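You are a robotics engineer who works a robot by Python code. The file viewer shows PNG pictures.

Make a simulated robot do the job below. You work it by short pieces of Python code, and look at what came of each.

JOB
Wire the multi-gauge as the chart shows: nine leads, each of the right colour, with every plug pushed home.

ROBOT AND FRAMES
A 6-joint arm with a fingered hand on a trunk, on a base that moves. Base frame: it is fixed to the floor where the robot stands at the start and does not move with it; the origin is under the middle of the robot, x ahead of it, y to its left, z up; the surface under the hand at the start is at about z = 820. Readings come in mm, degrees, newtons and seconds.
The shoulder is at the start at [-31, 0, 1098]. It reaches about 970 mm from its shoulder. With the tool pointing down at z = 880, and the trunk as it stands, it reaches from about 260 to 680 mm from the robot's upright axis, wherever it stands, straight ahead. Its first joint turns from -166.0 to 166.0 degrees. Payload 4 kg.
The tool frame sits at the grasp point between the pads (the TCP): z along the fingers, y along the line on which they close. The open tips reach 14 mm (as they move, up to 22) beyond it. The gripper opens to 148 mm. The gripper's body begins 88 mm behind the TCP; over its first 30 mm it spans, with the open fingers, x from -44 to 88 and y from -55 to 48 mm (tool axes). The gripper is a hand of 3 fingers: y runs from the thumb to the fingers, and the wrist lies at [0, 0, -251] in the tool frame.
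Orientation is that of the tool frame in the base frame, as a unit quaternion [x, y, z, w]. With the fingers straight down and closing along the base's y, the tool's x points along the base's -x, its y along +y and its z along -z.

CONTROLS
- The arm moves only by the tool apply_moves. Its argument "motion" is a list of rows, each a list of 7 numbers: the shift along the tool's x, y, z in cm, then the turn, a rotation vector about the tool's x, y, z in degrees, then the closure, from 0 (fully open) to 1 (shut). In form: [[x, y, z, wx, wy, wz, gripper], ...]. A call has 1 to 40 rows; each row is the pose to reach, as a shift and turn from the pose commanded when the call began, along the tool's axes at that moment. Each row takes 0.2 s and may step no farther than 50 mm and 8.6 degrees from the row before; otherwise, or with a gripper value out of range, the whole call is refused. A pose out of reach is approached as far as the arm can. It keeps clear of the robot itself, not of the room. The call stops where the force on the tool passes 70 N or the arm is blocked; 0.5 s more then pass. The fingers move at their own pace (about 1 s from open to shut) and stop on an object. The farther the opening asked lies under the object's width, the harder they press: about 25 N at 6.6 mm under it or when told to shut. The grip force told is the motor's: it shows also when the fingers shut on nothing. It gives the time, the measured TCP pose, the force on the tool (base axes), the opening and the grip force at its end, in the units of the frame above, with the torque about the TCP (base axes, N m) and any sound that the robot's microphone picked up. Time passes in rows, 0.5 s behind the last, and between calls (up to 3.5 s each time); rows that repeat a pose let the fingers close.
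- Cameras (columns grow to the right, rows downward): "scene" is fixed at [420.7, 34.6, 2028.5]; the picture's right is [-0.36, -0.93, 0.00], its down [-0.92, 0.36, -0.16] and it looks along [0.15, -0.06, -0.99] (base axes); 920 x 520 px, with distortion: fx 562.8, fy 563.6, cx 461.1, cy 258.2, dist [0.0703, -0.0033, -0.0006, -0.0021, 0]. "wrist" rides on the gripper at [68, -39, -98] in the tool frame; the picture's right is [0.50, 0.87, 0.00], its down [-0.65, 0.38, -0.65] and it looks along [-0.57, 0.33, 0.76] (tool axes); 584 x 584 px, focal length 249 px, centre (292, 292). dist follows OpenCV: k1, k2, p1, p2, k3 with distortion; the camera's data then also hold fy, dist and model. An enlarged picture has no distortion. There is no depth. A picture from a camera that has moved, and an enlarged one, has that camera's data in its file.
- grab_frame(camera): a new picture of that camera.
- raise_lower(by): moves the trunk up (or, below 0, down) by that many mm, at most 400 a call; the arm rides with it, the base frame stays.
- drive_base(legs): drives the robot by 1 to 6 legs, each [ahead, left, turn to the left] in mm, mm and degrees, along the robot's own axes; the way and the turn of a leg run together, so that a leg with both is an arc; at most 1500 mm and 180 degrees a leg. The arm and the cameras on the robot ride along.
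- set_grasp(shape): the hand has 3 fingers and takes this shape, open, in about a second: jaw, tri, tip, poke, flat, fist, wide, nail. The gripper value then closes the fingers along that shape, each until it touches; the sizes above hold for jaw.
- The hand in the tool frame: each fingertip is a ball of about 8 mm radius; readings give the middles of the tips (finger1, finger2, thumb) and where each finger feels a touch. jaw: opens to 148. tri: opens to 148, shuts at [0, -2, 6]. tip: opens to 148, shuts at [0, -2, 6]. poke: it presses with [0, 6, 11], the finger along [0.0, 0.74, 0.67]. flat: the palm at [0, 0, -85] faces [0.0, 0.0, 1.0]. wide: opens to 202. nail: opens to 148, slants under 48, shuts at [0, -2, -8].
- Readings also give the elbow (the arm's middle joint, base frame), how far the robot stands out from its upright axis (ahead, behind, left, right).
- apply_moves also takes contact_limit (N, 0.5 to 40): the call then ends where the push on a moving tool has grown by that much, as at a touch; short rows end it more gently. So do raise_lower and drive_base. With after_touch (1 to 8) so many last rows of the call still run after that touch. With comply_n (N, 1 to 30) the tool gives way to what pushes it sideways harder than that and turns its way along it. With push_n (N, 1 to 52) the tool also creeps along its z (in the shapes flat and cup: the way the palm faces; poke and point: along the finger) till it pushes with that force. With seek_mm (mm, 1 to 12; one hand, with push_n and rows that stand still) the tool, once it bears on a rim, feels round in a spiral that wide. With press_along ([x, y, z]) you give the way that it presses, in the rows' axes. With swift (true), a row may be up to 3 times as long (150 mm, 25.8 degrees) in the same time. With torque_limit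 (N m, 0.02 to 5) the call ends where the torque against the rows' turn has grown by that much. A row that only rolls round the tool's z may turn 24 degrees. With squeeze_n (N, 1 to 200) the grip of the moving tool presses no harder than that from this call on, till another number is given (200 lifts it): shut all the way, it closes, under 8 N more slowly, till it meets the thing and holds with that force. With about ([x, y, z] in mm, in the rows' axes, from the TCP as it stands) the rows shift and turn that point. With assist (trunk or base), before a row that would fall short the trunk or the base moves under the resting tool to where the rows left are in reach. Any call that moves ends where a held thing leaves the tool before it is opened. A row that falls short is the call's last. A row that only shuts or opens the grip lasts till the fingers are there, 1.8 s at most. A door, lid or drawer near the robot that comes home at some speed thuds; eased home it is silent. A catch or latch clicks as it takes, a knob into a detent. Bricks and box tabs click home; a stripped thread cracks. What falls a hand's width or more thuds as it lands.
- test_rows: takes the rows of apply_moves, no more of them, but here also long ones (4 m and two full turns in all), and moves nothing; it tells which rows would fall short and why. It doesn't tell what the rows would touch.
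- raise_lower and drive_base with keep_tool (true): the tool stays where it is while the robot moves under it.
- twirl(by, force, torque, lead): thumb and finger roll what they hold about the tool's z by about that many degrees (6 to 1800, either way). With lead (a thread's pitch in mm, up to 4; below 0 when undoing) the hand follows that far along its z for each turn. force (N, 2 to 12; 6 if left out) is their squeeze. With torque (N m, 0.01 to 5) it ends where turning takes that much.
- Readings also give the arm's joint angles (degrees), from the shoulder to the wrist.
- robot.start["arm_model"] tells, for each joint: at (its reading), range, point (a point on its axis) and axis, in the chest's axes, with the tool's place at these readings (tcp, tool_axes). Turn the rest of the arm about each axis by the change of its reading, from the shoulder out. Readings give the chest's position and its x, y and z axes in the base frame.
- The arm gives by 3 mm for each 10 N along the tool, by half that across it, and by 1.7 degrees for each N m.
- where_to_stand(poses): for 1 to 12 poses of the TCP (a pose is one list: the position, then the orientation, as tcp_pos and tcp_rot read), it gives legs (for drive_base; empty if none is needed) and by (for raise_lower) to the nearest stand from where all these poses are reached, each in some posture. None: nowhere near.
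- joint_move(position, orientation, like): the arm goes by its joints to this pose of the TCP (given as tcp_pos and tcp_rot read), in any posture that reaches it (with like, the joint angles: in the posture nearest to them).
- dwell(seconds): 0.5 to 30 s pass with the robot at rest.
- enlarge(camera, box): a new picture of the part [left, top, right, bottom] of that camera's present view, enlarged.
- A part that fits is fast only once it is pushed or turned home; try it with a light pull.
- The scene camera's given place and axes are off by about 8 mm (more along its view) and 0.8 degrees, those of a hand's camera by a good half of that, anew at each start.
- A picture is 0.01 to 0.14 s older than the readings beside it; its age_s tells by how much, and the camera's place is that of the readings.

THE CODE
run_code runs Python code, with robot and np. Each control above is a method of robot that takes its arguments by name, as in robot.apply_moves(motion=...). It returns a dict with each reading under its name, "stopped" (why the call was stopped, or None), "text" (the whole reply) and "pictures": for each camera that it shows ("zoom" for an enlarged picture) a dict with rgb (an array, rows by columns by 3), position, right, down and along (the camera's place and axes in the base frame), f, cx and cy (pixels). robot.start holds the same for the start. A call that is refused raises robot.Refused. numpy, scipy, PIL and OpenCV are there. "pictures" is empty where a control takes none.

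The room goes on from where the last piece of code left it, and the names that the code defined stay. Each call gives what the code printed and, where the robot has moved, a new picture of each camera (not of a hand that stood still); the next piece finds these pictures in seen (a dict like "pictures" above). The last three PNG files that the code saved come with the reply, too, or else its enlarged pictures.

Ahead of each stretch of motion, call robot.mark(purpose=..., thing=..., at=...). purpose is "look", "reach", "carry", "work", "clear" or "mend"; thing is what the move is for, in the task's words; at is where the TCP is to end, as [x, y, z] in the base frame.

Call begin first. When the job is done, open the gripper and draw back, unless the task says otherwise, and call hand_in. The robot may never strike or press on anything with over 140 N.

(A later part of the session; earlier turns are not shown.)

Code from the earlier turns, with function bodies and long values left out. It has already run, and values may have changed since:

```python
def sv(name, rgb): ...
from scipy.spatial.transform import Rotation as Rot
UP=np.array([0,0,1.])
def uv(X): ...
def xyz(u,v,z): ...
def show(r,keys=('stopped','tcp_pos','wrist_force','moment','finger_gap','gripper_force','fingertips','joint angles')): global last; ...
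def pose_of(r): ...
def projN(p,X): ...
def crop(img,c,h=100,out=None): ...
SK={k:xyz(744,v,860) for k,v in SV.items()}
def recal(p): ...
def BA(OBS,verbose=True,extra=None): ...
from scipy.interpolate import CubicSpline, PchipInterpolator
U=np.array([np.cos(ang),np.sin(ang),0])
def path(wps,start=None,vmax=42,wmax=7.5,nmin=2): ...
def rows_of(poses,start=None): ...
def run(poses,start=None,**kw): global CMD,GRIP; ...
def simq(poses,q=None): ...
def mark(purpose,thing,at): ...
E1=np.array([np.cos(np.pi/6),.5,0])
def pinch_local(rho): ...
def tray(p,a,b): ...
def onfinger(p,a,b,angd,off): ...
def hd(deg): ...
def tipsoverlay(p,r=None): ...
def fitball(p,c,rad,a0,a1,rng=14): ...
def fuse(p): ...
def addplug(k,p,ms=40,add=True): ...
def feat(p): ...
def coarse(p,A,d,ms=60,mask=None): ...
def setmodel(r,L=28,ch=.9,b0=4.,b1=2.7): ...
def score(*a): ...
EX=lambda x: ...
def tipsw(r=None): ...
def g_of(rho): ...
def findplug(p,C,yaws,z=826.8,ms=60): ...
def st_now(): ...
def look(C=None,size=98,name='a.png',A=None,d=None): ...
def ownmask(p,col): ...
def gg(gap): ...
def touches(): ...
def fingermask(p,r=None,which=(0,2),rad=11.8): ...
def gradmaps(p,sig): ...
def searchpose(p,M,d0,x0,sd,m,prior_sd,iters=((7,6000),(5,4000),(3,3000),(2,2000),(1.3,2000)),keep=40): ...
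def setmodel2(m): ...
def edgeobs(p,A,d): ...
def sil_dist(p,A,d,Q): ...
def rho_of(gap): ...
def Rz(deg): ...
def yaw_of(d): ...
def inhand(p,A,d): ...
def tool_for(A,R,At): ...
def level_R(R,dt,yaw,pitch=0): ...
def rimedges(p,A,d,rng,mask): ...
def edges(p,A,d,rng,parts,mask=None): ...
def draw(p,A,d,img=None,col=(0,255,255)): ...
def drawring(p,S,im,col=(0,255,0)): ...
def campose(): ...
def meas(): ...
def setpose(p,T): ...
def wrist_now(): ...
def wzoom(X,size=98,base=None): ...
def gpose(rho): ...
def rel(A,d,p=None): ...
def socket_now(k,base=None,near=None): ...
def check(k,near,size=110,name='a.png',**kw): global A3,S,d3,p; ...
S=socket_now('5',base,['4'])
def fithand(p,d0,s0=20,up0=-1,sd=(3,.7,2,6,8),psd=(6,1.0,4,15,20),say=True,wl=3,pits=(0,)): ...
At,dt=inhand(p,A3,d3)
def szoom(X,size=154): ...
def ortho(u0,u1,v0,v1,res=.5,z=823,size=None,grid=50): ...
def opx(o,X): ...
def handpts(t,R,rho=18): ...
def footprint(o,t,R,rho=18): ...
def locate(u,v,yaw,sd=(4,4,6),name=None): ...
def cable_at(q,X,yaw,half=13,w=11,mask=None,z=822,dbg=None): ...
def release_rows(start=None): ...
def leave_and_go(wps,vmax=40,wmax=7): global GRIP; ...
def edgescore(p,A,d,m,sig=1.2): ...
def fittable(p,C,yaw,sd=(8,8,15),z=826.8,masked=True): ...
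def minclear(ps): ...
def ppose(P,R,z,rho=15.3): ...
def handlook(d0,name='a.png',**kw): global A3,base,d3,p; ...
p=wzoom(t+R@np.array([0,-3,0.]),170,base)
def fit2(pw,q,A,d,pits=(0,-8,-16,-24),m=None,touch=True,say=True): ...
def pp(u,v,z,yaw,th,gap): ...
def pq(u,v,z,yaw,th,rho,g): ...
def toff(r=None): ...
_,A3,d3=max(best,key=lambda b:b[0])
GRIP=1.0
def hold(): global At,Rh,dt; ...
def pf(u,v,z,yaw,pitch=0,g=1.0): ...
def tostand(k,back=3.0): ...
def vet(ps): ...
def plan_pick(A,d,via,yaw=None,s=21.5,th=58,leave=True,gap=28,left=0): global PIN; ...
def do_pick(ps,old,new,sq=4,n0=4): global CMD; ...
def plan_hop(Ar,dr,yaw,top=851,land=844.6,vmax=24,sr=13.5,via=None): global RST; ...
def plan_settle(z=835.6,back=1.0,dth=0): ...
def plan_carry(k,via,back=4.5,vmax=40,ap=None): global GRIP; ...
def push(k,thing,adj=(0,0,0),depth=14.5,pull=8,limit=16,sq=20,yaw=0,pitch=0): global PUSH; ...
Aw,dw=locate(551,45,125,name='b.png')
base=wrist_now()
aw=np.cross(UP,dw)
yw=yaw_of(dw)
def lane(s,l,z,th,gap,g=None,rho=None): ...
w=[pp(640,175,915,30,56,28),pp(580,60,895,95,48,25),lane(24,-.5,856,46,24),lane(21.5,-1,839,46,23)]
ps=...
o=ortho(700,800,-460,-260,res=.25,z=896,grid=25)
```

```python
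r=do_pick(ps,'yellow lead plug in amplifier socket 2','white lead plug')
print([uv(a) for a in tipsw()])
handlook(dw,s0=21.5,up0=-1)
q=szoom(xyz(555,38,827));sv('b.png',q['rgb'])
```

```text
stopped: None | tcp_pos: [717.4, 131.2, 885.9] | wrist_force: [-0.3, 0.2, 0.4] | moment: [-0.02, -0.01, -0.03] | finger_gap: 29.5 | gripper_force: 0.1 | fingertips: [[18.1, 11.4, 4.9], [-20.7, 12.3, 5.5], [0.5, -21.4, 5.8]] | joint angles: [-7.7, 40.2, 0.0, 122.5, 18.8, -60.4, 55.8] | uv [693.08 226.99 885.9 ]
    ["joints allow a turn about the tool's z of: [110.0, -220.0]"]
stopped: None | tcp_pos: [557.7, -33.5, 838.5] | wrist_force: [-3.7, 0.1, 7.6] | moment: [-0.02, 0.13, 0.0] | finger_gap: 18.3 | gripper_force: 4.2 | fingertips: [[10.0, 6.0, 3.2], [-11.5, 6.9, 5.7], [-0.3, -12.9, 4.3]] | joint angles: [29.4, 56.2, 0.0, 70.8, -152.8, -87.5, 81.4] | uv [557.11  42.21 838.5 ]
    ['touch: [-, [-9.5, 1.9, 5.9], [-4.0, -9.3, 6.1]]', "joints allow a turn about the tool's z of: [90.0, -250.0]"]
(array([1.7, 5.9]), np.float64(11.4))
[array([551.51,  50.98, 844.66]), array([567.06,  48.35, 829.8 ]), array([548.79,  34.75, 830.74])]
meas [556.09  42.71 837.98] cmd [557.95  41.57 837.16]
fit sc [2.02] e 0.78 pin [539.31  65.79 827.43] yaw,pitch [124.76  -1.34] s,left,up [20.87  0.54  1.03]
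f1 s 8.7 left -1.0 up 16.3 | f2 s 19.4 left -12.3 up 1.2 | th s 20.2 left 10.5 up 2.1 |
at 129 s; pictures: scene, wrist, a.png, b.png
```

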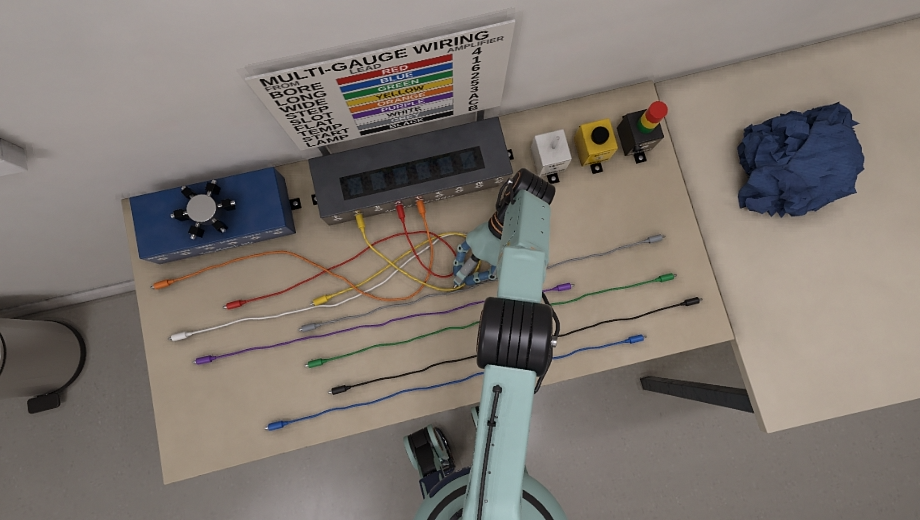

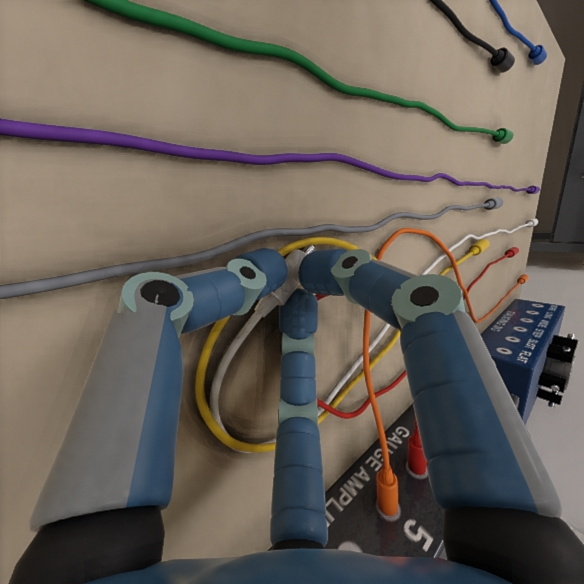

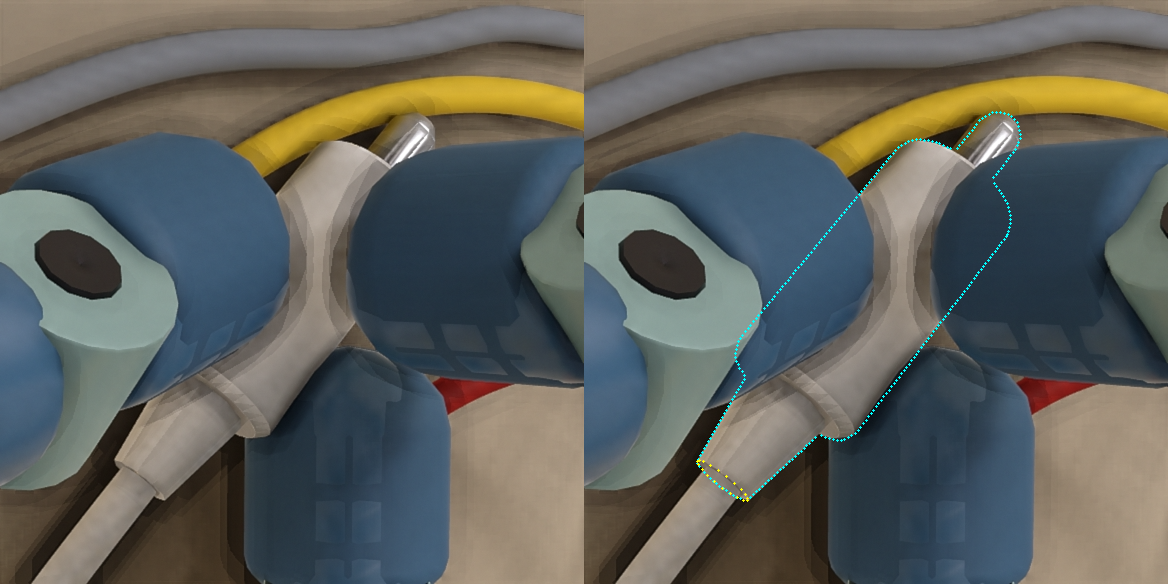

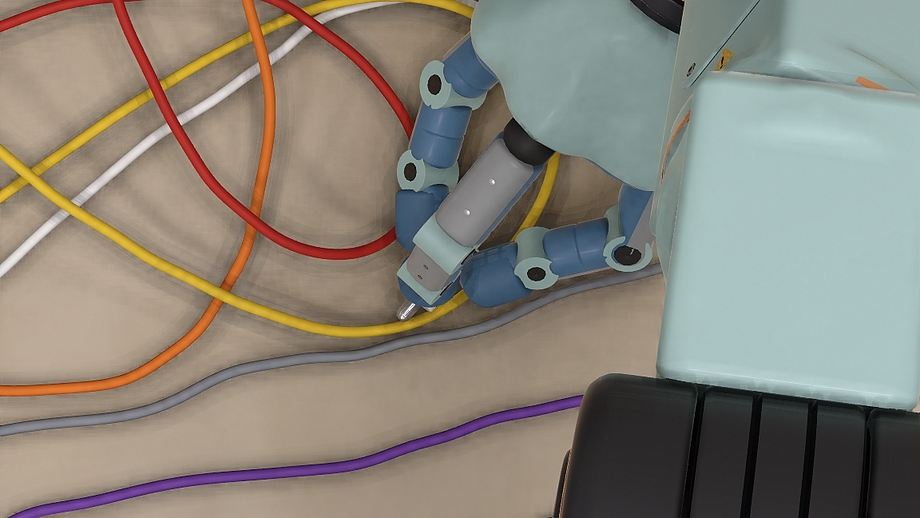

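```python
Ap,dp=locate(486,-165,-92)
u0,v0,_=uv(CMD[0]+CMD[1]@pinch_local(15));PIN=(u0,v0,yw,46);g=GRIP
u,v,_=uv(Ap-14.5*dp);RST=(u,v,84,48)
w=[pq(u0,v0-2,842,yw-1,46,15,g),pq(548,-5,860,112,48,15,g),pq(515,-100,860,93,48,15,g),pq(u+1.5,v+5,851,84,48,15,g)]
ps=path(w,start=CMD,vmax=26,wmax=5)+[pq(u,v,846,84,48,15,g),pq(u,v,844.3,84,48,15,g)]
vet(ps)
mark('carry','white lead plug, rest it on the purple plug for a deeper grip',ps[-1][0])
r=run(ps,start=CMD,squeeze_n=4.3);print(toff())
handlook(hd(84),s0=20.5,up0=0,pits=(0,8))
sv('a.png',np.hstack([p['rgb'],draw(p,Ap,dp,draw(p,A3,d3),(255,0,255))]))
```

```text
plug front [ 485.71 -178.21  826.8 ] yaw -92.0 sc 3.3 e 0.49
rows 13 max dq 3.3 err 0.0 q range [  30.   53.    0.   71. -152.  -89.   82.] [  58.   57.    0.   76. -142.  -86.   86.] clear 87.0
stopped: stopped in row 7: the held thing left the tool; the commanded pose is now the measured one | tcp_pos: [527.7, -105.1, 870.4] | wrist_force: [-0.2, 0.6, 0.2] | moment: [0.0, 0.02, -0.01] | finger_gap: 13.3 | gripper_force: 4.4 | fingertips: [[9.2, 4.9, 4.2], [-7.8, 4.6, 4.3], [-0.3, -11.7, 3.4]] | joint angles: [41.5, 52.5, 0.0, 76.3, -146.0, -87.0, 84.2] | uv [537.06 -32.79 870.4 ]
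    ["joints allow a turn about the tool's z of: [80.0, -250.0]", 'stopped in row 7: the held thing left the tool; the commanded pose is now the measured one']
(array([], dtype=float64), np.float64(9.0))
meas [537.18 -34.23 869.68] cmd [ 486.27 -163.16  853.89]
fit sc [1.37 1.37] e 0.8 pin [535.66   1.59 868.97] yaw,pitch [93.05  6.41] s,left,up [28.52 -0.    4.2 ]
f1 s 15.4 left 2.8 up 8.4 | f2 s 24.6 left -7.3 up -1.6 | th s 30.1 left 9.8 up -1.7 |
at 131 s; pictures: scene, wrist, a.png
```

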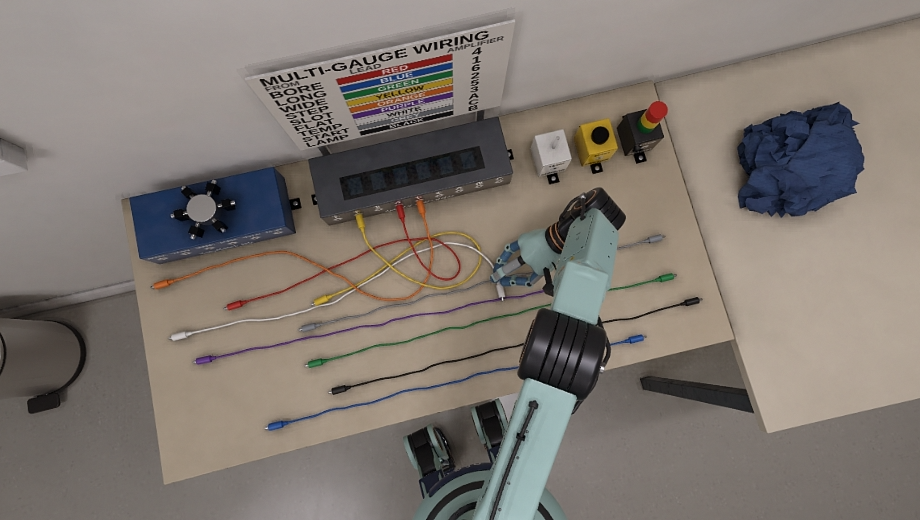

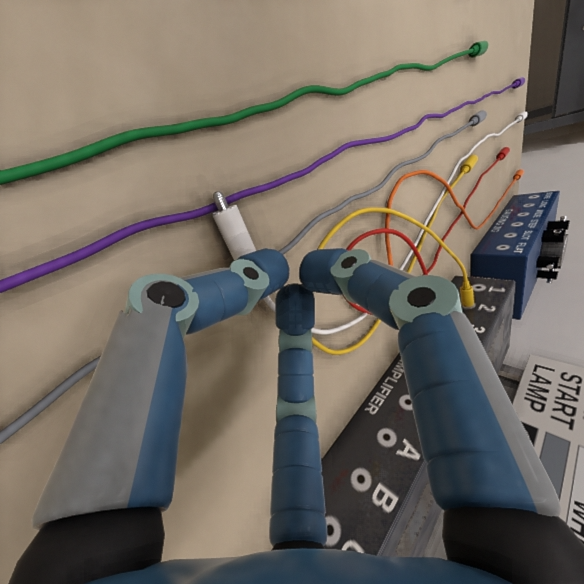

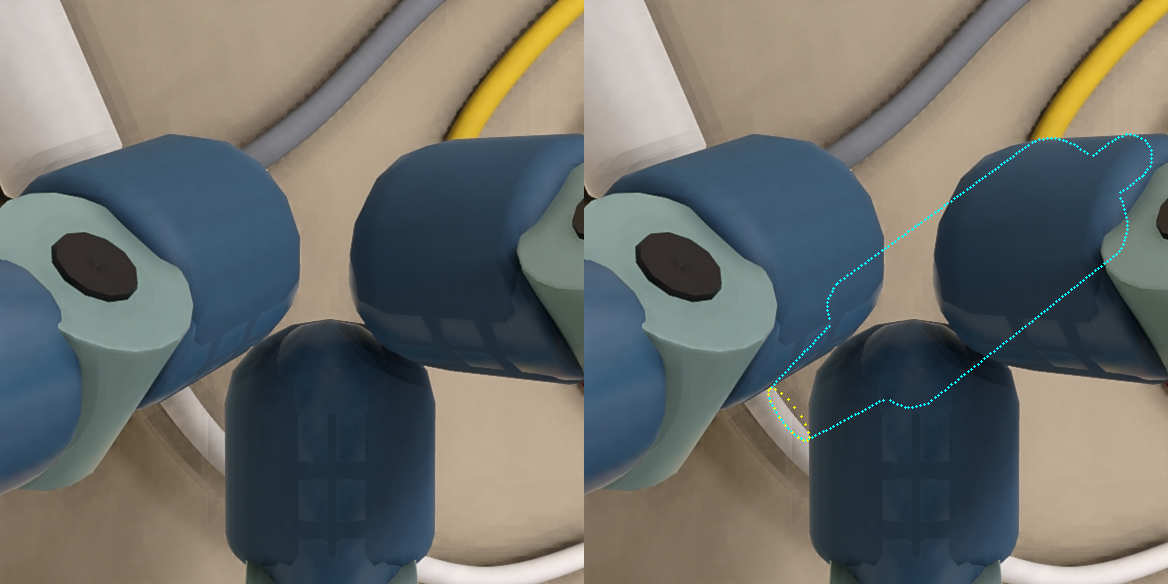

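```python
CMD=meas()
o=ortho(430,750,-220,200,res=.4,grid=25);sv('a.png',o['im'])
base=wrist_now();pw=wzoom(xyz(560,-10,827),330,base);sv('b.png',pw['rgb'])
pw=wzoom(xyz(620,10,827),200,base);sv('c.png',pw['rgb'])
```

```text
at 131 s; pictures: a.png, b.png, c.png
```

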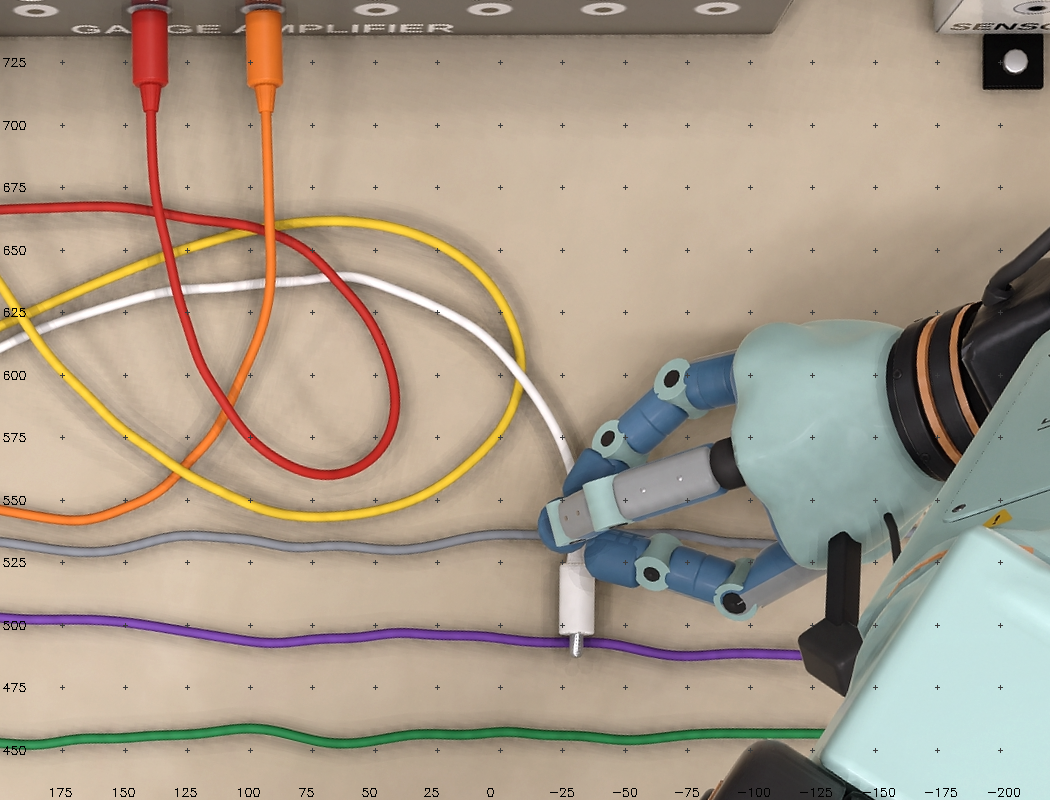

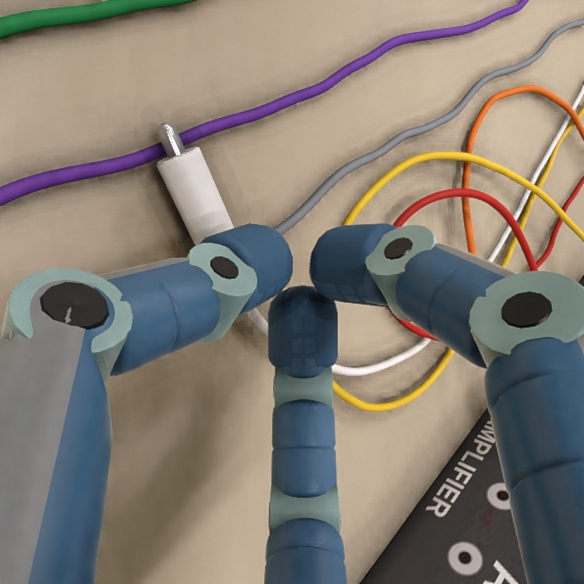

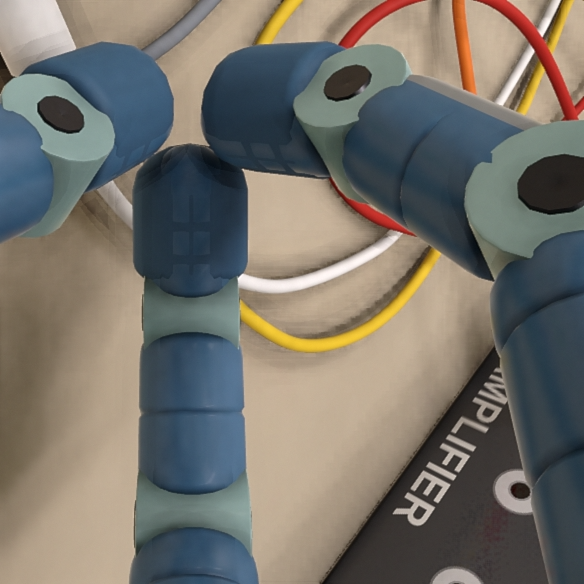

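```python
q=szoom(xyz(510,-31,827));pw=wzoom(xyz(510,-31,827),130)
Aw,dw=locate(510,-31,180)
A2,d2=fit2(pw,q,Aw,dw,pits=(0,-6))
sv('a.png',np.hstack([draw(pw,Aw,dw),crop(draw(q,Aw,dw),projN(q,Aw-14*dw)[0],146,584)]))
def path2(wps,start=None,vmax=42,wmax=7.5,nmin=2):
    """as path(), but with the turns interpolated piece by piece, so that they may pass 180 degrees"""
    from scipy.spatial.transform import RotationSpline
    p0,R0=start or pose_of(last)
    P=np.array([p0]+[w[0] for w in wps]);Rs=Rot.from_matrix([R0]+[w[1] for w in wps]);G=np.array([GRIP]+[w[2] for w in wps])
    L=np.maximum(np.linalg.norm(np.diff(P,axis=0),axis=1)/vmax,np.degrees((Rs[1:]*Rs[:-1].inv()).magnitude())/wmax)
    s=np.r_[0,np.cumsum(np.maximum(L,.3)**.8)];s/=s[-1]
    E=np.unwrap(Rs.as_euler('ZYZ'),axis=0)
    fp=PchipInterpolator(s,P);fg=PchipInterpolator(s,G);fr=PchipInterpolator(s,E)
    ss=np.linspace(0,1,600);dp=np.linalg.norm(np.diff(fp(ss),axis=0),axis=1)/vmax
    RR=Rot.from_euler('ZYZ',fr(ss));dr=np.degrees((RR[1:]*RR[:-1].inv()).magnitude())/wmax
    c=np.r_[0,np.cumsum(np.maximum(np.maximum(dp,dr),1e-4))];T=c[-1]
    n=max(nmin,int(np.ceil(T+1.6)))
    w=np.minimum(1,np.minimum(np.arange(1,n+1)*.5,np.arange(n,0,-1)*.36));w=np.cumsum(w)/w.sum()
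    t=np.interp(w*T,c,ss)
    return [(fp(a),Rot.from_euler('ZYZ',fr(a)).as_matrix(),float(np.clip(fg(a),0,1))) for a in t]
path_old=path;path=path2
for hy in (-172,-168,-164):
    ps=plan_pick(Aw,dw,[pp(540,-32,885,50,45,20),pp(545,-28,890,-40,45,26),pp(535,-28,875,-125,48,28)],yaw=hy,th=51,leave=False);vet(ps)
```

```text
plug front [495.   -30.12 826.8 ] yaw -179.8 sc 2.34 e 0.69
0 [495.36 -30.2  827.59] -179.7 1.4 1.84 0.63
-6 [495.2  -30.04 826.87] 179.7 -1.0 1.83 0.62
rows 47 max dq 14.9 err 13.2 q range [   5.   20.    0.   64. -144.  -99.   25.] [ 48.  60.   0. 140. 164. -32.  93.] clear 45.7
rows 47 max dq 14.7 err 3.21 q range [   5.   20.    0.   65. -144.  -97.   25.] [ 48.  60.   0. 140. 164. -32.  93.] clear 46.3
rows 46 max dq 14.9 err 0.0 q range [   5.   20.    0.   67. -144.  -95.   25.] [ 48.  59.   0. 140. 162. -32.  93.] clear 47.3
at 131 s; pictures: a.png
```

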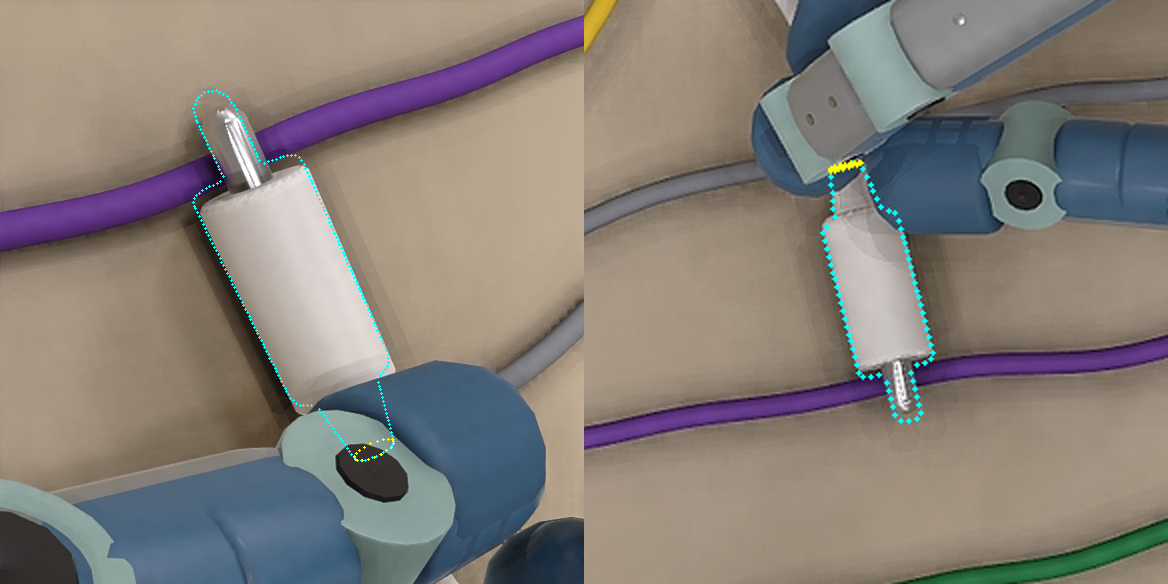

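```python
Aw=xyz(496.3,-30.2,826.8)
w=[pp(540,-32,885,50,45,20),pp(545,-28,890,-40,45,26),pp(532,-28,873,-125,48,28),pp(519,-29.5,846,-162.5,51,28)]
ps=path(w,start=CMD,vmax=40,wmax=8.2);vet(ps);print(robot.test_rows(motion=rows_of(ps,CMD))['text'])
mark('mend','white lead plug, pick it up again',ps[-1][0])
r=run(ps,start=CMD,squeeze_n=4)
base=wrist_now();pw=wzoom(Aw-14*dw,120,base);A3,d3=fittable(pw,Aw-14*dw,180,sd=(2,2,4));rel(A3,d3,pw);sv('a.png',draw(pw,A3,d3));print(uv(meas()[0]),uv(CMD[0]))
```

```text
rows 35 max dq 17.1 err 0.0 q range [   5.   20.    0.   69. -144.  -94.   25.] [ 48.  56.   0. 140. 162. -32.  93.] clear 68.5
would fall short: row 24, 25, 26, 27, 28, 29, 30, 31, 32, 33, 34, 35 (row 24: joint 4 at its end (1 is at the shoulder); short by 3.0 mm and 139.0 degrees; another posture of the arm reaches the last pose; with assist the robot looks for a place from which the rows are in reach)
fingertips at the last pose, as now bent (base frame): [[499.0, -102.0, 864.0], [506.0, -92.0, 852.0], [510.0, -110.0, 851.0]]
stopped: None | tcp_pos: [509.7, -101.2, 857.6] | wrist_force: [0.0, 0.0, 0.1] | moment: [0.0, -0.01, 0.01] | finger_gap: 27.3 | gripper_force: 0.0 | fingertips: [[20.0, 9.9, 6.2], [-18.0, 10.2, 5.9], [-0.2, -21.9, 5.8]] | joint angles: [16.6, 56.2, 0.0, 68.3, 161.6, -94.1, 39.2] | uv [518.7  -31.36 857.6 ]
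    ["joints allow a turn about the tool's z of: [130.0, -210.0]"]
plug front [496.95 -29.55 826.82] yaw 179.3 sc 1.73 e 0.67
f1 s 3.9 left 8.7 up 44.3 | f2 s 17.6 left -16.2 up 19.1 | th s 29.6 left 18.5 up 18.5 | 
[518.22 -31.18 857.69] [516.84 -30.18 858.32]
at 138 s; pictures: scene, wrist, a.png
```

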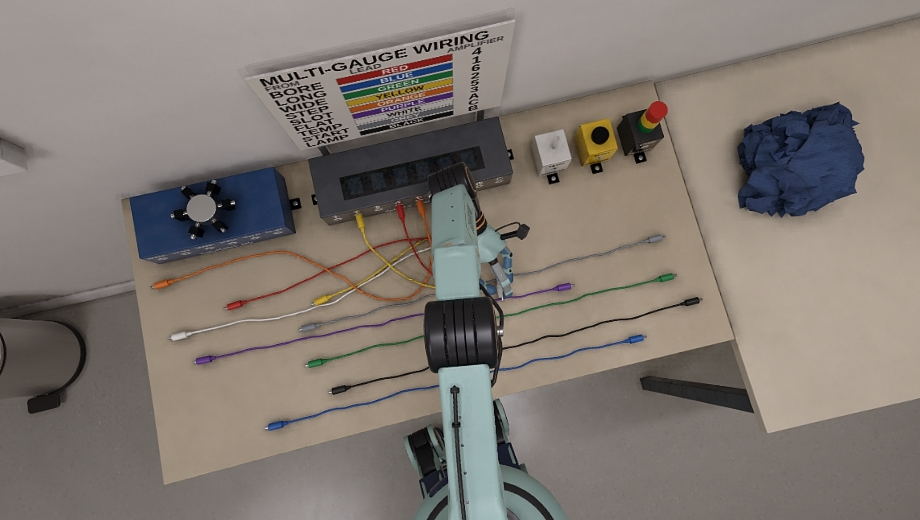

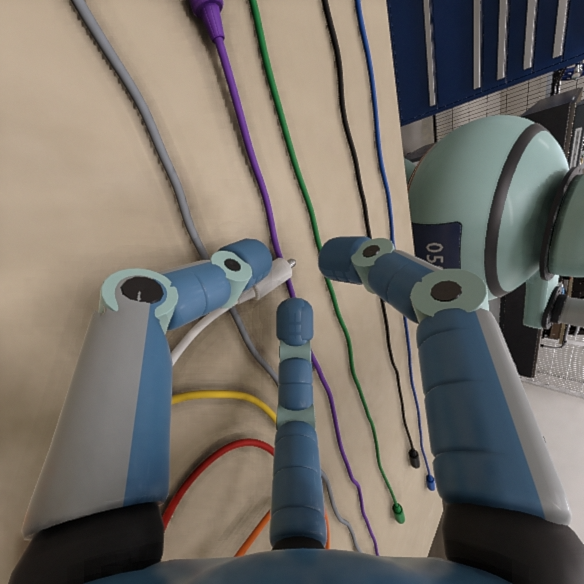

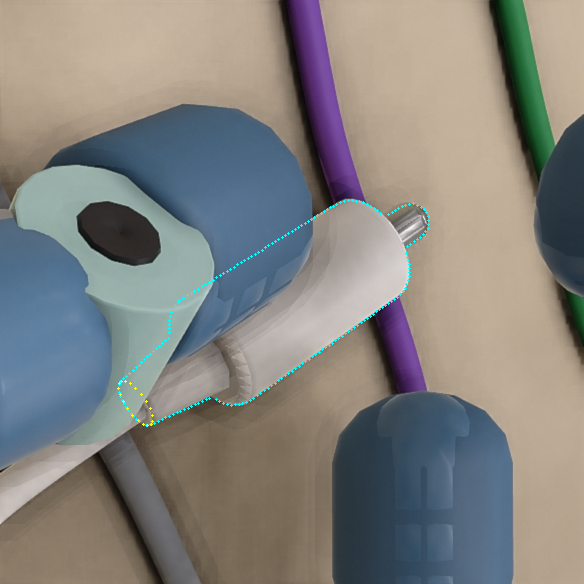

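```python
u,v,y,th=514.8,-29.6,-162.5,49.5;PIN=(u,v,y,th)
ps=[pp(u+1,v,837,y,50,28),pp(u,v,830.5,y,th,26),pp(u,v,828.6,y,th,22),pq(u,v,828,y,th,17,gg(18)),pq(u,v,827.5,y,th,15.5,gg(13)),pq(u,v,827.3,y,th,15,gg(11.5))]
vet(ps)
r=do_pick(ps,None,'white lead plug')
print([uv(a) for a in tipsw()])
handlook(hd(-172),s0=19,up0=-1,sd=(3,.7,2,9,6))
```

```text
rows 6 max dq 2.7 err 0.0 q range [ 17.  56.   0.  70. 162. -91.  40.] [ 17.  57.   0.  71. 162. -90.  40.] clear 54.9
stopped: None | tcp_pos: [506.9, -100.5, 838.8] | wrist_force: [1.1, -0.6, 3.6] | moment: [-0.07, 0.03, 0.03] | finger_gap: 16.1 | gripper_force: 4.1 | fingertips: [[9.4, 5.8, 3.3], [-12.4, 9.1, 5.4], [-0.4, -14.9, 5.1]] | joint angles: [16.7, 56.9, 0.0, 69.9, 162.1, -90.5, 39.8] | uv [515.83 -31.05 838.8 ]
    ['touch: [-, [-9.1, 2.5, 6.7], [-4.9, -14.1, 10.4]]', "joints allow a turn about the tool's z of: [130.0, -210.0]"]
(array([ 2.3, 12.2]), np.float64(13.4))
[array([506.52, -33.69, 845.06]), array([511.49, -17.6 , 830.66]), array([520.77, -42.76, 829.49])]
meas [514.83 -30.65 838.1 ] cmd [514.51 -29.69 836.9 ]
fit sc [1.89] e 0.65 pin [488.14 -33.84 828.38] yaw,pitch [-173.89   -0.37] s,left,up [18.57  0.69  1.89]
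f1 s 7.6 left 1.3 up 15.9 | f2 s 14.2 left -14.2 up 1.4 | th s 20.8 left 11.8 up 0.2 |
at 140 s; pictures: scene, wrist, a.png
```

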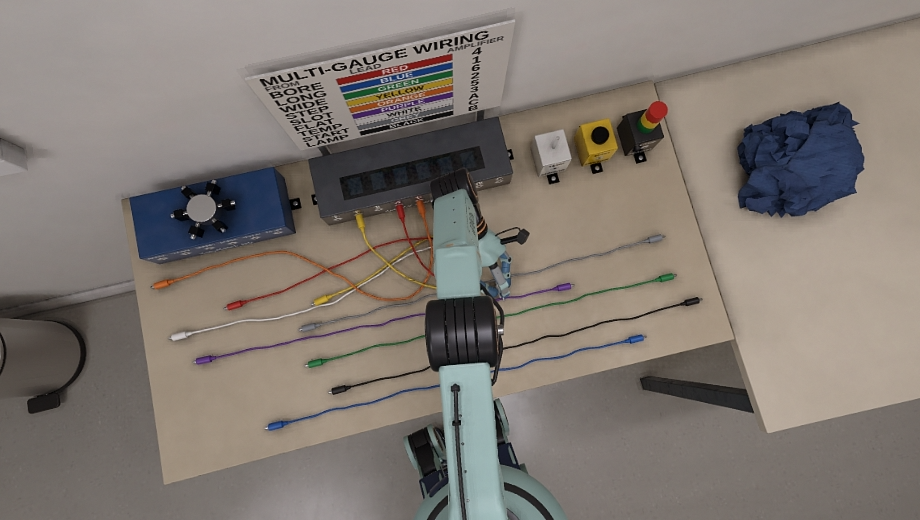

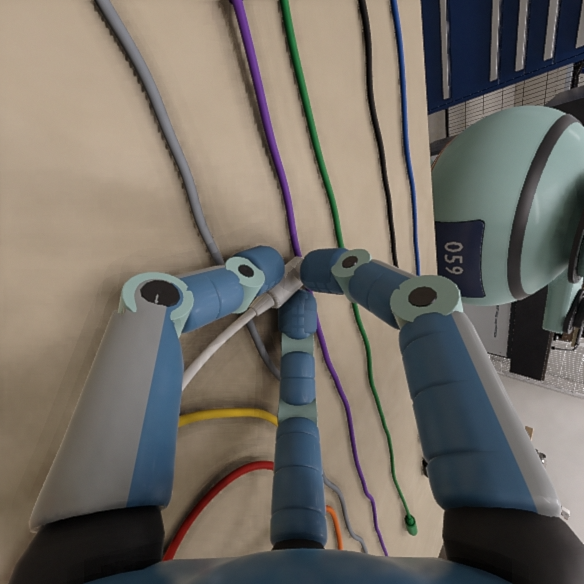

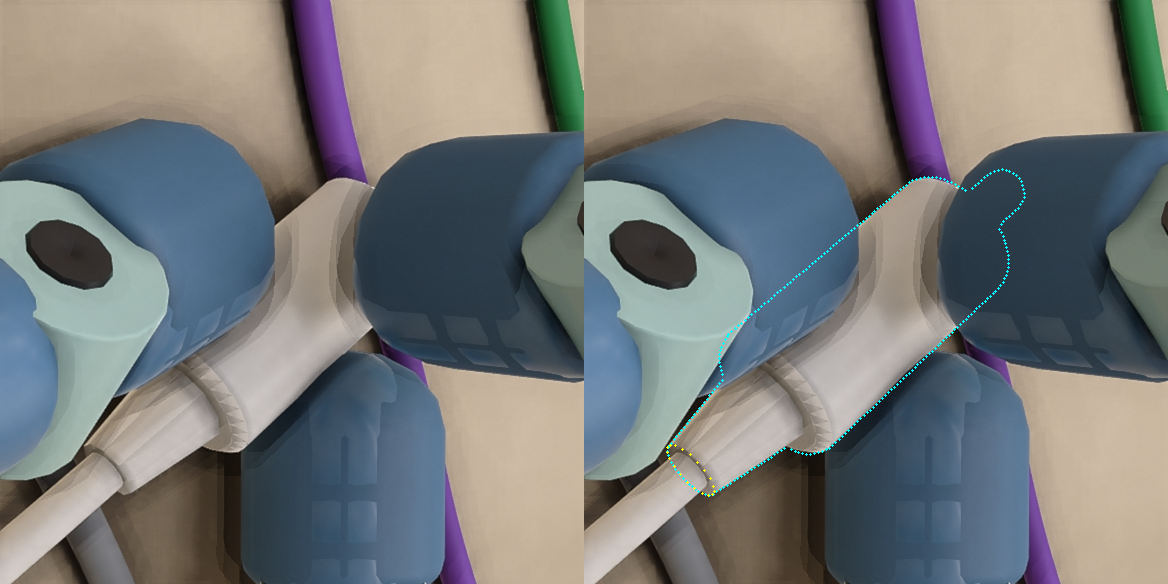

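```python
Ap,dp=locate(486,-165,-92)
u0,v0,_=uv(CMD[0]+CMD[1]@pinch_local(15));g=GRIP
u,v,_=uv(Ap-13.5*dp);RST=(u,v,-105,50)
w=[pq(u0-1.5,v0-4,839,-160,50,15,g),pq(503,-75,848,-138,50,15,g),pq(492,-125,850,-117,50,15,g),pq(u+1,v+5,849.5,-106,50,15,g)]
ps=path(w,start=CMD,vmax=22,wmax=6)+[pq(u,v,846,-105,50,15,g),pq(u,v,844.3,-105,50,15,g)]
vet(ps)
mark('carry','white lead plug, rest it on the purple plug for a deeper grip',ps[-1][0])
r=run(ps,start=CMD,squeeze_n=4.3);print(toff())
handlook(hd(-116),s0=18.5,up0=0,pits=(0,8),sd=(3,.7,2,9,6))
sv('a.png',np.hstack([p['rgb'],draw(p,Ap,dp,draw(p,A3,d3),(255,0,255))]))
```

```text
plug front [ 485.73 -178.21  826.8 ] yaw -91.9 sc 3.31 e 0.49
rows 14 max dq 6.2 err 0.0 q range [ 15.  39.   0.  71. 111. -90.  29.] [ 20.  56.   0. 110. 161. -52.  39.] clear 63.0
stopped: None | tcp_pos: [459.8, -229.0, 854.5] | wrist_force: [-0.3, 0.0, 0.2] | moment: [0.01, 0.04, 0.02] | finger_gap: 15.6 | gripper_force: 3.3 | fingertips: [[9.4, 5.8, 3.3], [-12.4, 7.4, 6.6], [-0.3, -15.7, 6.1]] | joint angles: [20.6, 39.7, 0.0, 109.7, 111.7, -51.5, 30.5] | uv [ 486.54 -164.73  854.5 ]
    ['touch: [-, [-9.4, 1.9, 6.5], [-4.2, -11.0, 5.7]]', "joints allow a turn about the tool's z of: [140.0, -200.0]"]
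(array([0.2, 1.1]), np.float64(13.0))
meas [ 486.34 -165.28  853.25] cmd [ 486.13 -164.93  853.9 ]
fit sc [1.82 1.81] e 0.89 pin [ 477.13 -190.58  844.54] yaw,pitch [-110.97    6.11] s,left,up [18.38  0.6   0.89]
f1 s 5.8 left 0.3 up 16.8 | f2 s 15.2 left -13.0 up 1.8 | th s 19.1 left 12.8 up 1.6 |
at 143 s; pictures: scene, wrist, a.png
```

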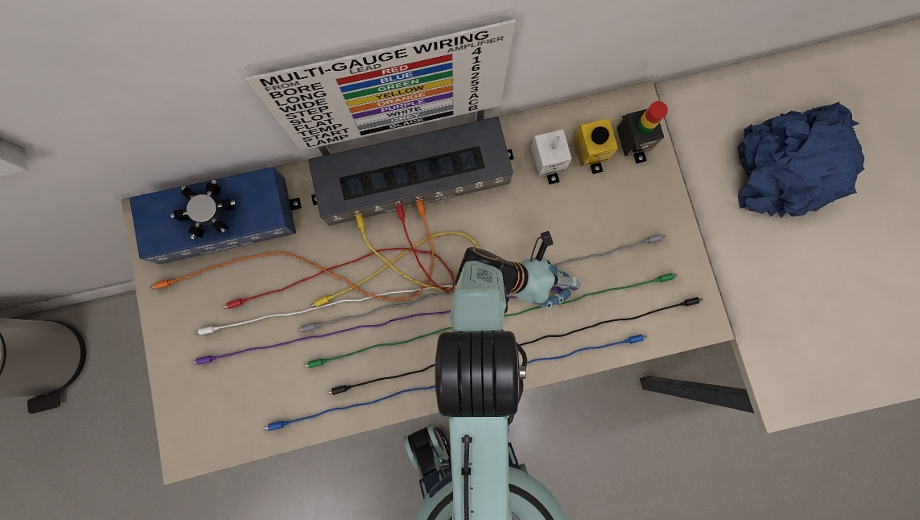

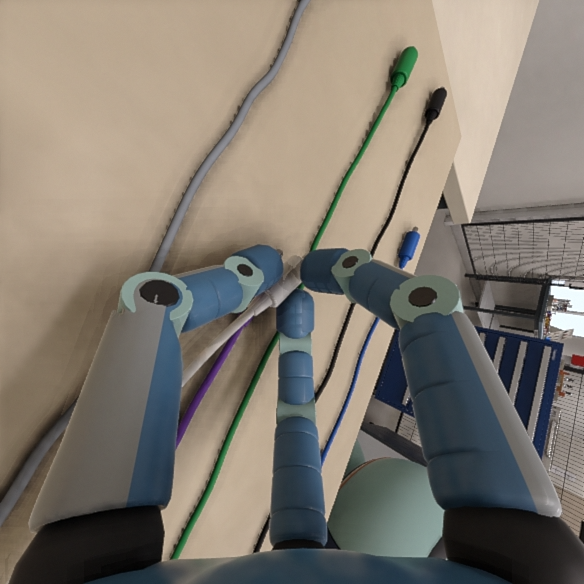

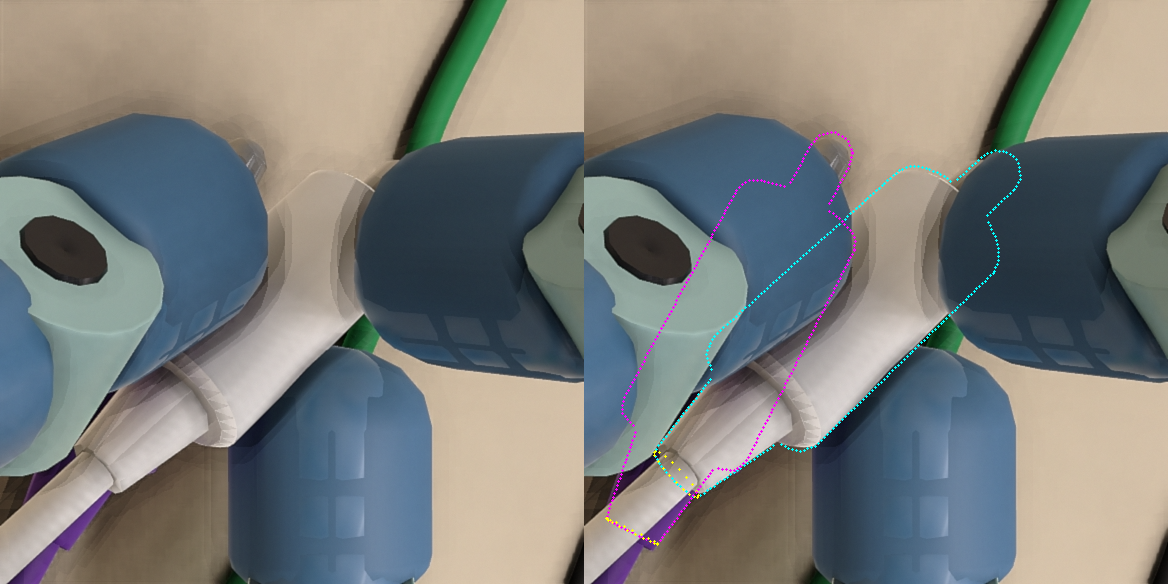

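```python
ps=plan_settle(835.5,back=2.5,dth=9)
mark('work','white lead plug, slide the fingers lower on it',ps[-1][0])
r=run(ps,start=CMD,squeeze_n=2);print(toff())
handlook(hd(-113),s0=20,up0=4,sd=(3,.7,2.5,8,6),pits=(0,8))
sv('a.png',np.hstack([p['rgb'],draw(p,Ap,dp,draw(p,A3,d3),(255,0,255))]))
```

```text
stopped: None | tcp_pos: [461.8, -226.6, 846.3] | wrist_force: [1.3, -0.8, 3.8] | moment: [0.02, 0.04, -0.01] | finger_gap: 16.4 | gripper_force: 1.9 | fingertips: [[11.0, 5.5, 3.6], [-11.7, 7.5, 5.9], [0.2, -16.1, 6.1]] | joint angles: [17.1, 45.1, 0.0, 107.6, 107.3, -60.2, 38.3] | uv [ 488.2  -162.09  846.3 ]
    ['touch: [[5.5, 3.3, 9.1], [-11.5, 3.4, 8.2], [-2.8, -9.9, 5.7]]', "joints allow a turn about the tool's z of: [130.0, -210.0]"]
(array([ 8.3, -1.2]), np.float64(13.2))
meas [ 488.01 -161.42  845.79] cmd [ 487.16 -161.06  845.02]
fit sc [2.07 2.11] e 0.76 pin [ 481.51 -189.82  843.58] yaw,pitch [-106.67    6.31] s,left,up [19.25  1.85  6.67]
f1 s 8.6 left -0.9 up 13.0 | f2 s 17.7 left -14.2 up -3.4 | th s 19.2 left 12.2 up -4.5 |
at 144 s; pictures: scene, wrist, a.png
```

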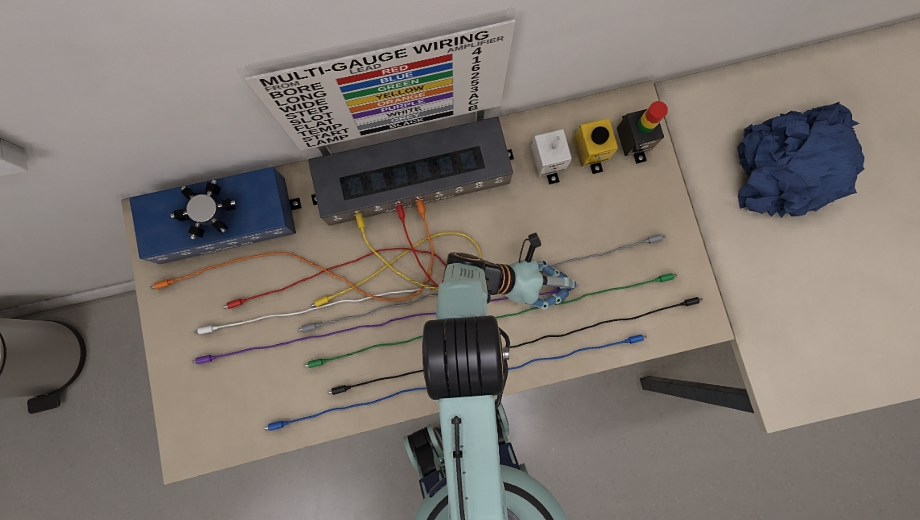

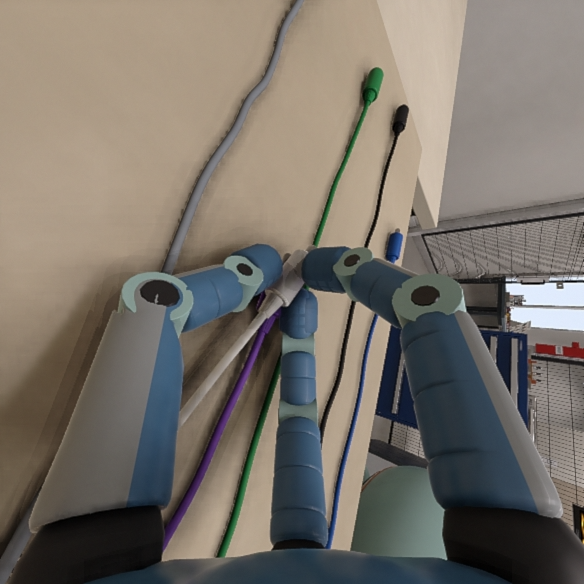

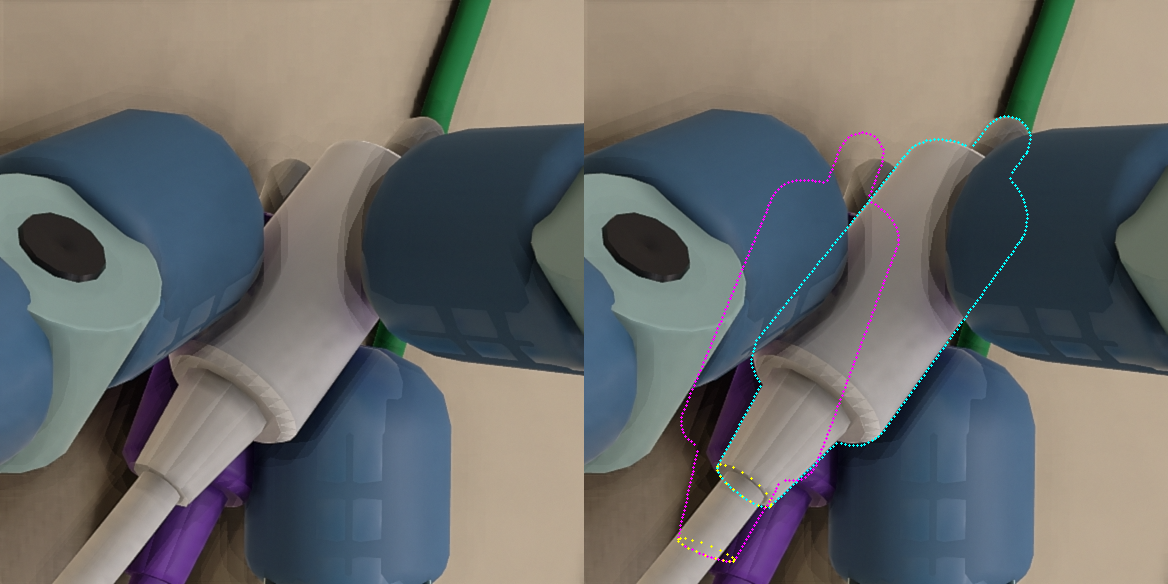

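```python
def hold(s=None,rt=66.5):
    "the plug's pose in the hand as it will be once the fingers are shut"
    global At,dt,Rh
    A_,d_=inhand(p,A3,d3);M=np.array([-5.85,-2.9,4.85]);Z=np.array([0,0,1.]);a=np.radians(90-rt)
    s=(A_-M)@d_ if s is None else s
    dt=np.cos(a)*Z+np.sin(a)*E1;b=-np.sin(a)*Z+np.cos(a)*E1;At=M+2.6*b+s*dt+np.cross(b,dt)*.8;Rh=p['tool'][1];print('s',round(s,1),'At',np.round(At,1))
print(uv(SK['TEMP']),uv(SK['START']),E1)
ps=plan_carry('TEMP',[(500,-215,872,-82),(570,-238,880,-40),(660,-215,875,-6)],vmax=34);vet(ps);print([uv(a[0]) for a in ps])
mark('carry','white lead plug to the TEMP socket',ps[-1][0])
r=run(ps,start=CMD,squeeze_n=14);print(toff())
check('TEMP',['TEMP'],s0=19.5,up0=4.5,sd=(3,.7,2.5,6,6))
```

```text
[ 736.32 -205.06  859.76] [ 736.63 -304.94  859.76] [0.87 0.5  0.  ]
s 18.9 At [ 3.2  1.4 21.2]
rows 20 max dq 11.8 err 0.0 q range [ 17.  39.   0.  98. -51. -62.  37.] [ 50.  52.   0. 130. 107. -53.  85.] clear 15.5
[array([ 487.16, -161.06,  845.62]), array([ 487.16, -161.06,  847.52]), array([ 487.42, -162.15,  862.97]), array([ 489.94, -172.43,  870.55]), array([ 492.65, -182.42,  874.02]), array([ 495.65, -191.82,  876.56]), array([ 499.94, -199.94,  878.88]), array([ 507.22, -207.77,  880.91]), array([ 516.62, -214.83,  882.6 ]), array([ 527.44, -220.54,  883.94]), array([ 539.12, -224.26,  884.87]), array([ 551.17, -225.21,  885.29]), array([ 563.51, -223.63,  885.16]), array([ 577.11, -221.77,  884.63]), array([ 592.65, -219.64,  883.76]), array([ 611.51, -217.05,  882.48]), array([ 638.5 , -213.34,  880.37]), array([ 670.28, -208.85,  877.23]), array([ 692.78, -205.66,  872.63]), array([ 701.23, -205.47,  865.06])]
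stopped: None | tcp_pos: [668.4, -298.2, 864.3] | wrist_force: [0.1, -0.7, -1.2] | moment: [-0.01, 0.02, -0.01] | finger_gap: 15.7 | gripper_force: 9.7 | fingertips: [[7.6, 3.2, 2.9], [-11.8, 5.5, 4.7], [-0.1, -15.0, 5.3]] | joint angles: [46.7, 52.2, 0.0, 97.4, -50.6, -53.4, 85.5] | uv [ 702.58 -205.1   864.3 ]
    ['touch: [-, [-8.6, 2.2, 5.1], [-3.0, -10.2, 5.2]]', "joints allow a turn about the tool's z of: [80.0, -250.0]"]
(array([-2.7,  0.3]), np.float64(11.8))
meas [ 701.96 -204.76  863.65] cmd [ 701.23 -205.47  865.06]
fit sc [1.58] e 0.77 pin [ 732.64 -207.94  854.85] yaw,pitch [-5.29  1.21] s,left,up [19.72 -0.58  2.35]
f1 s 14.9 left 1.9 up 15.7 | f2 s 18.7 left -10.1 up 0.6 | th s 20.5 left 13.5 up 0.5 | 
numpy/_core/fromnumeric.py:3860: RuntimeWarning: Mean of empty slice.
  return _methods._mean(a, axis=axis, dtype=dtype,
numpy/_core/_methods.py:144: RuntimeWarning: invalid value encountered in scalar divide
  ret = ret.dtype.type(ret / rcount)
pin - socket [nan nan nan]
Traceback (most recent call last):
  File "code115", line 11, in <module>
    check('TEMP',['TEMP'],s0=19.5,up0=4.5,sd=(3,.7,2.5,6,6))
    ~~~~~^^^^^^^^^^^^^^^^^^^^^^^^^^^^^^^^^^^^^^^^^^^^^^^^^^^
  File "code60", line 23, in check
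    print('pin - socket',uv(A3+9.8*d3-S));sv(name,np.hstack([p['rgb'],drawring(p,S,draw(p,A3,d3))]))
                                                                      ~~~~~~~~^^^^^^^^^^^^^^^^^^^
  File "code53", line 22, in drawring
    x,y=projN(p,S+r_*(V*np.cos(t)+UP*np.sin(t)))[0];cv2.circle(im,(int(round(x-OFF)),int(round(y-OFF))),1,col,-1)
                                                                       ~~~~~^^^^^^^
ValueError: cannot convert float NaN to integer
at 149 s; pictures: scene, wrist, 511_zoom.png, 512_zoom.png
```

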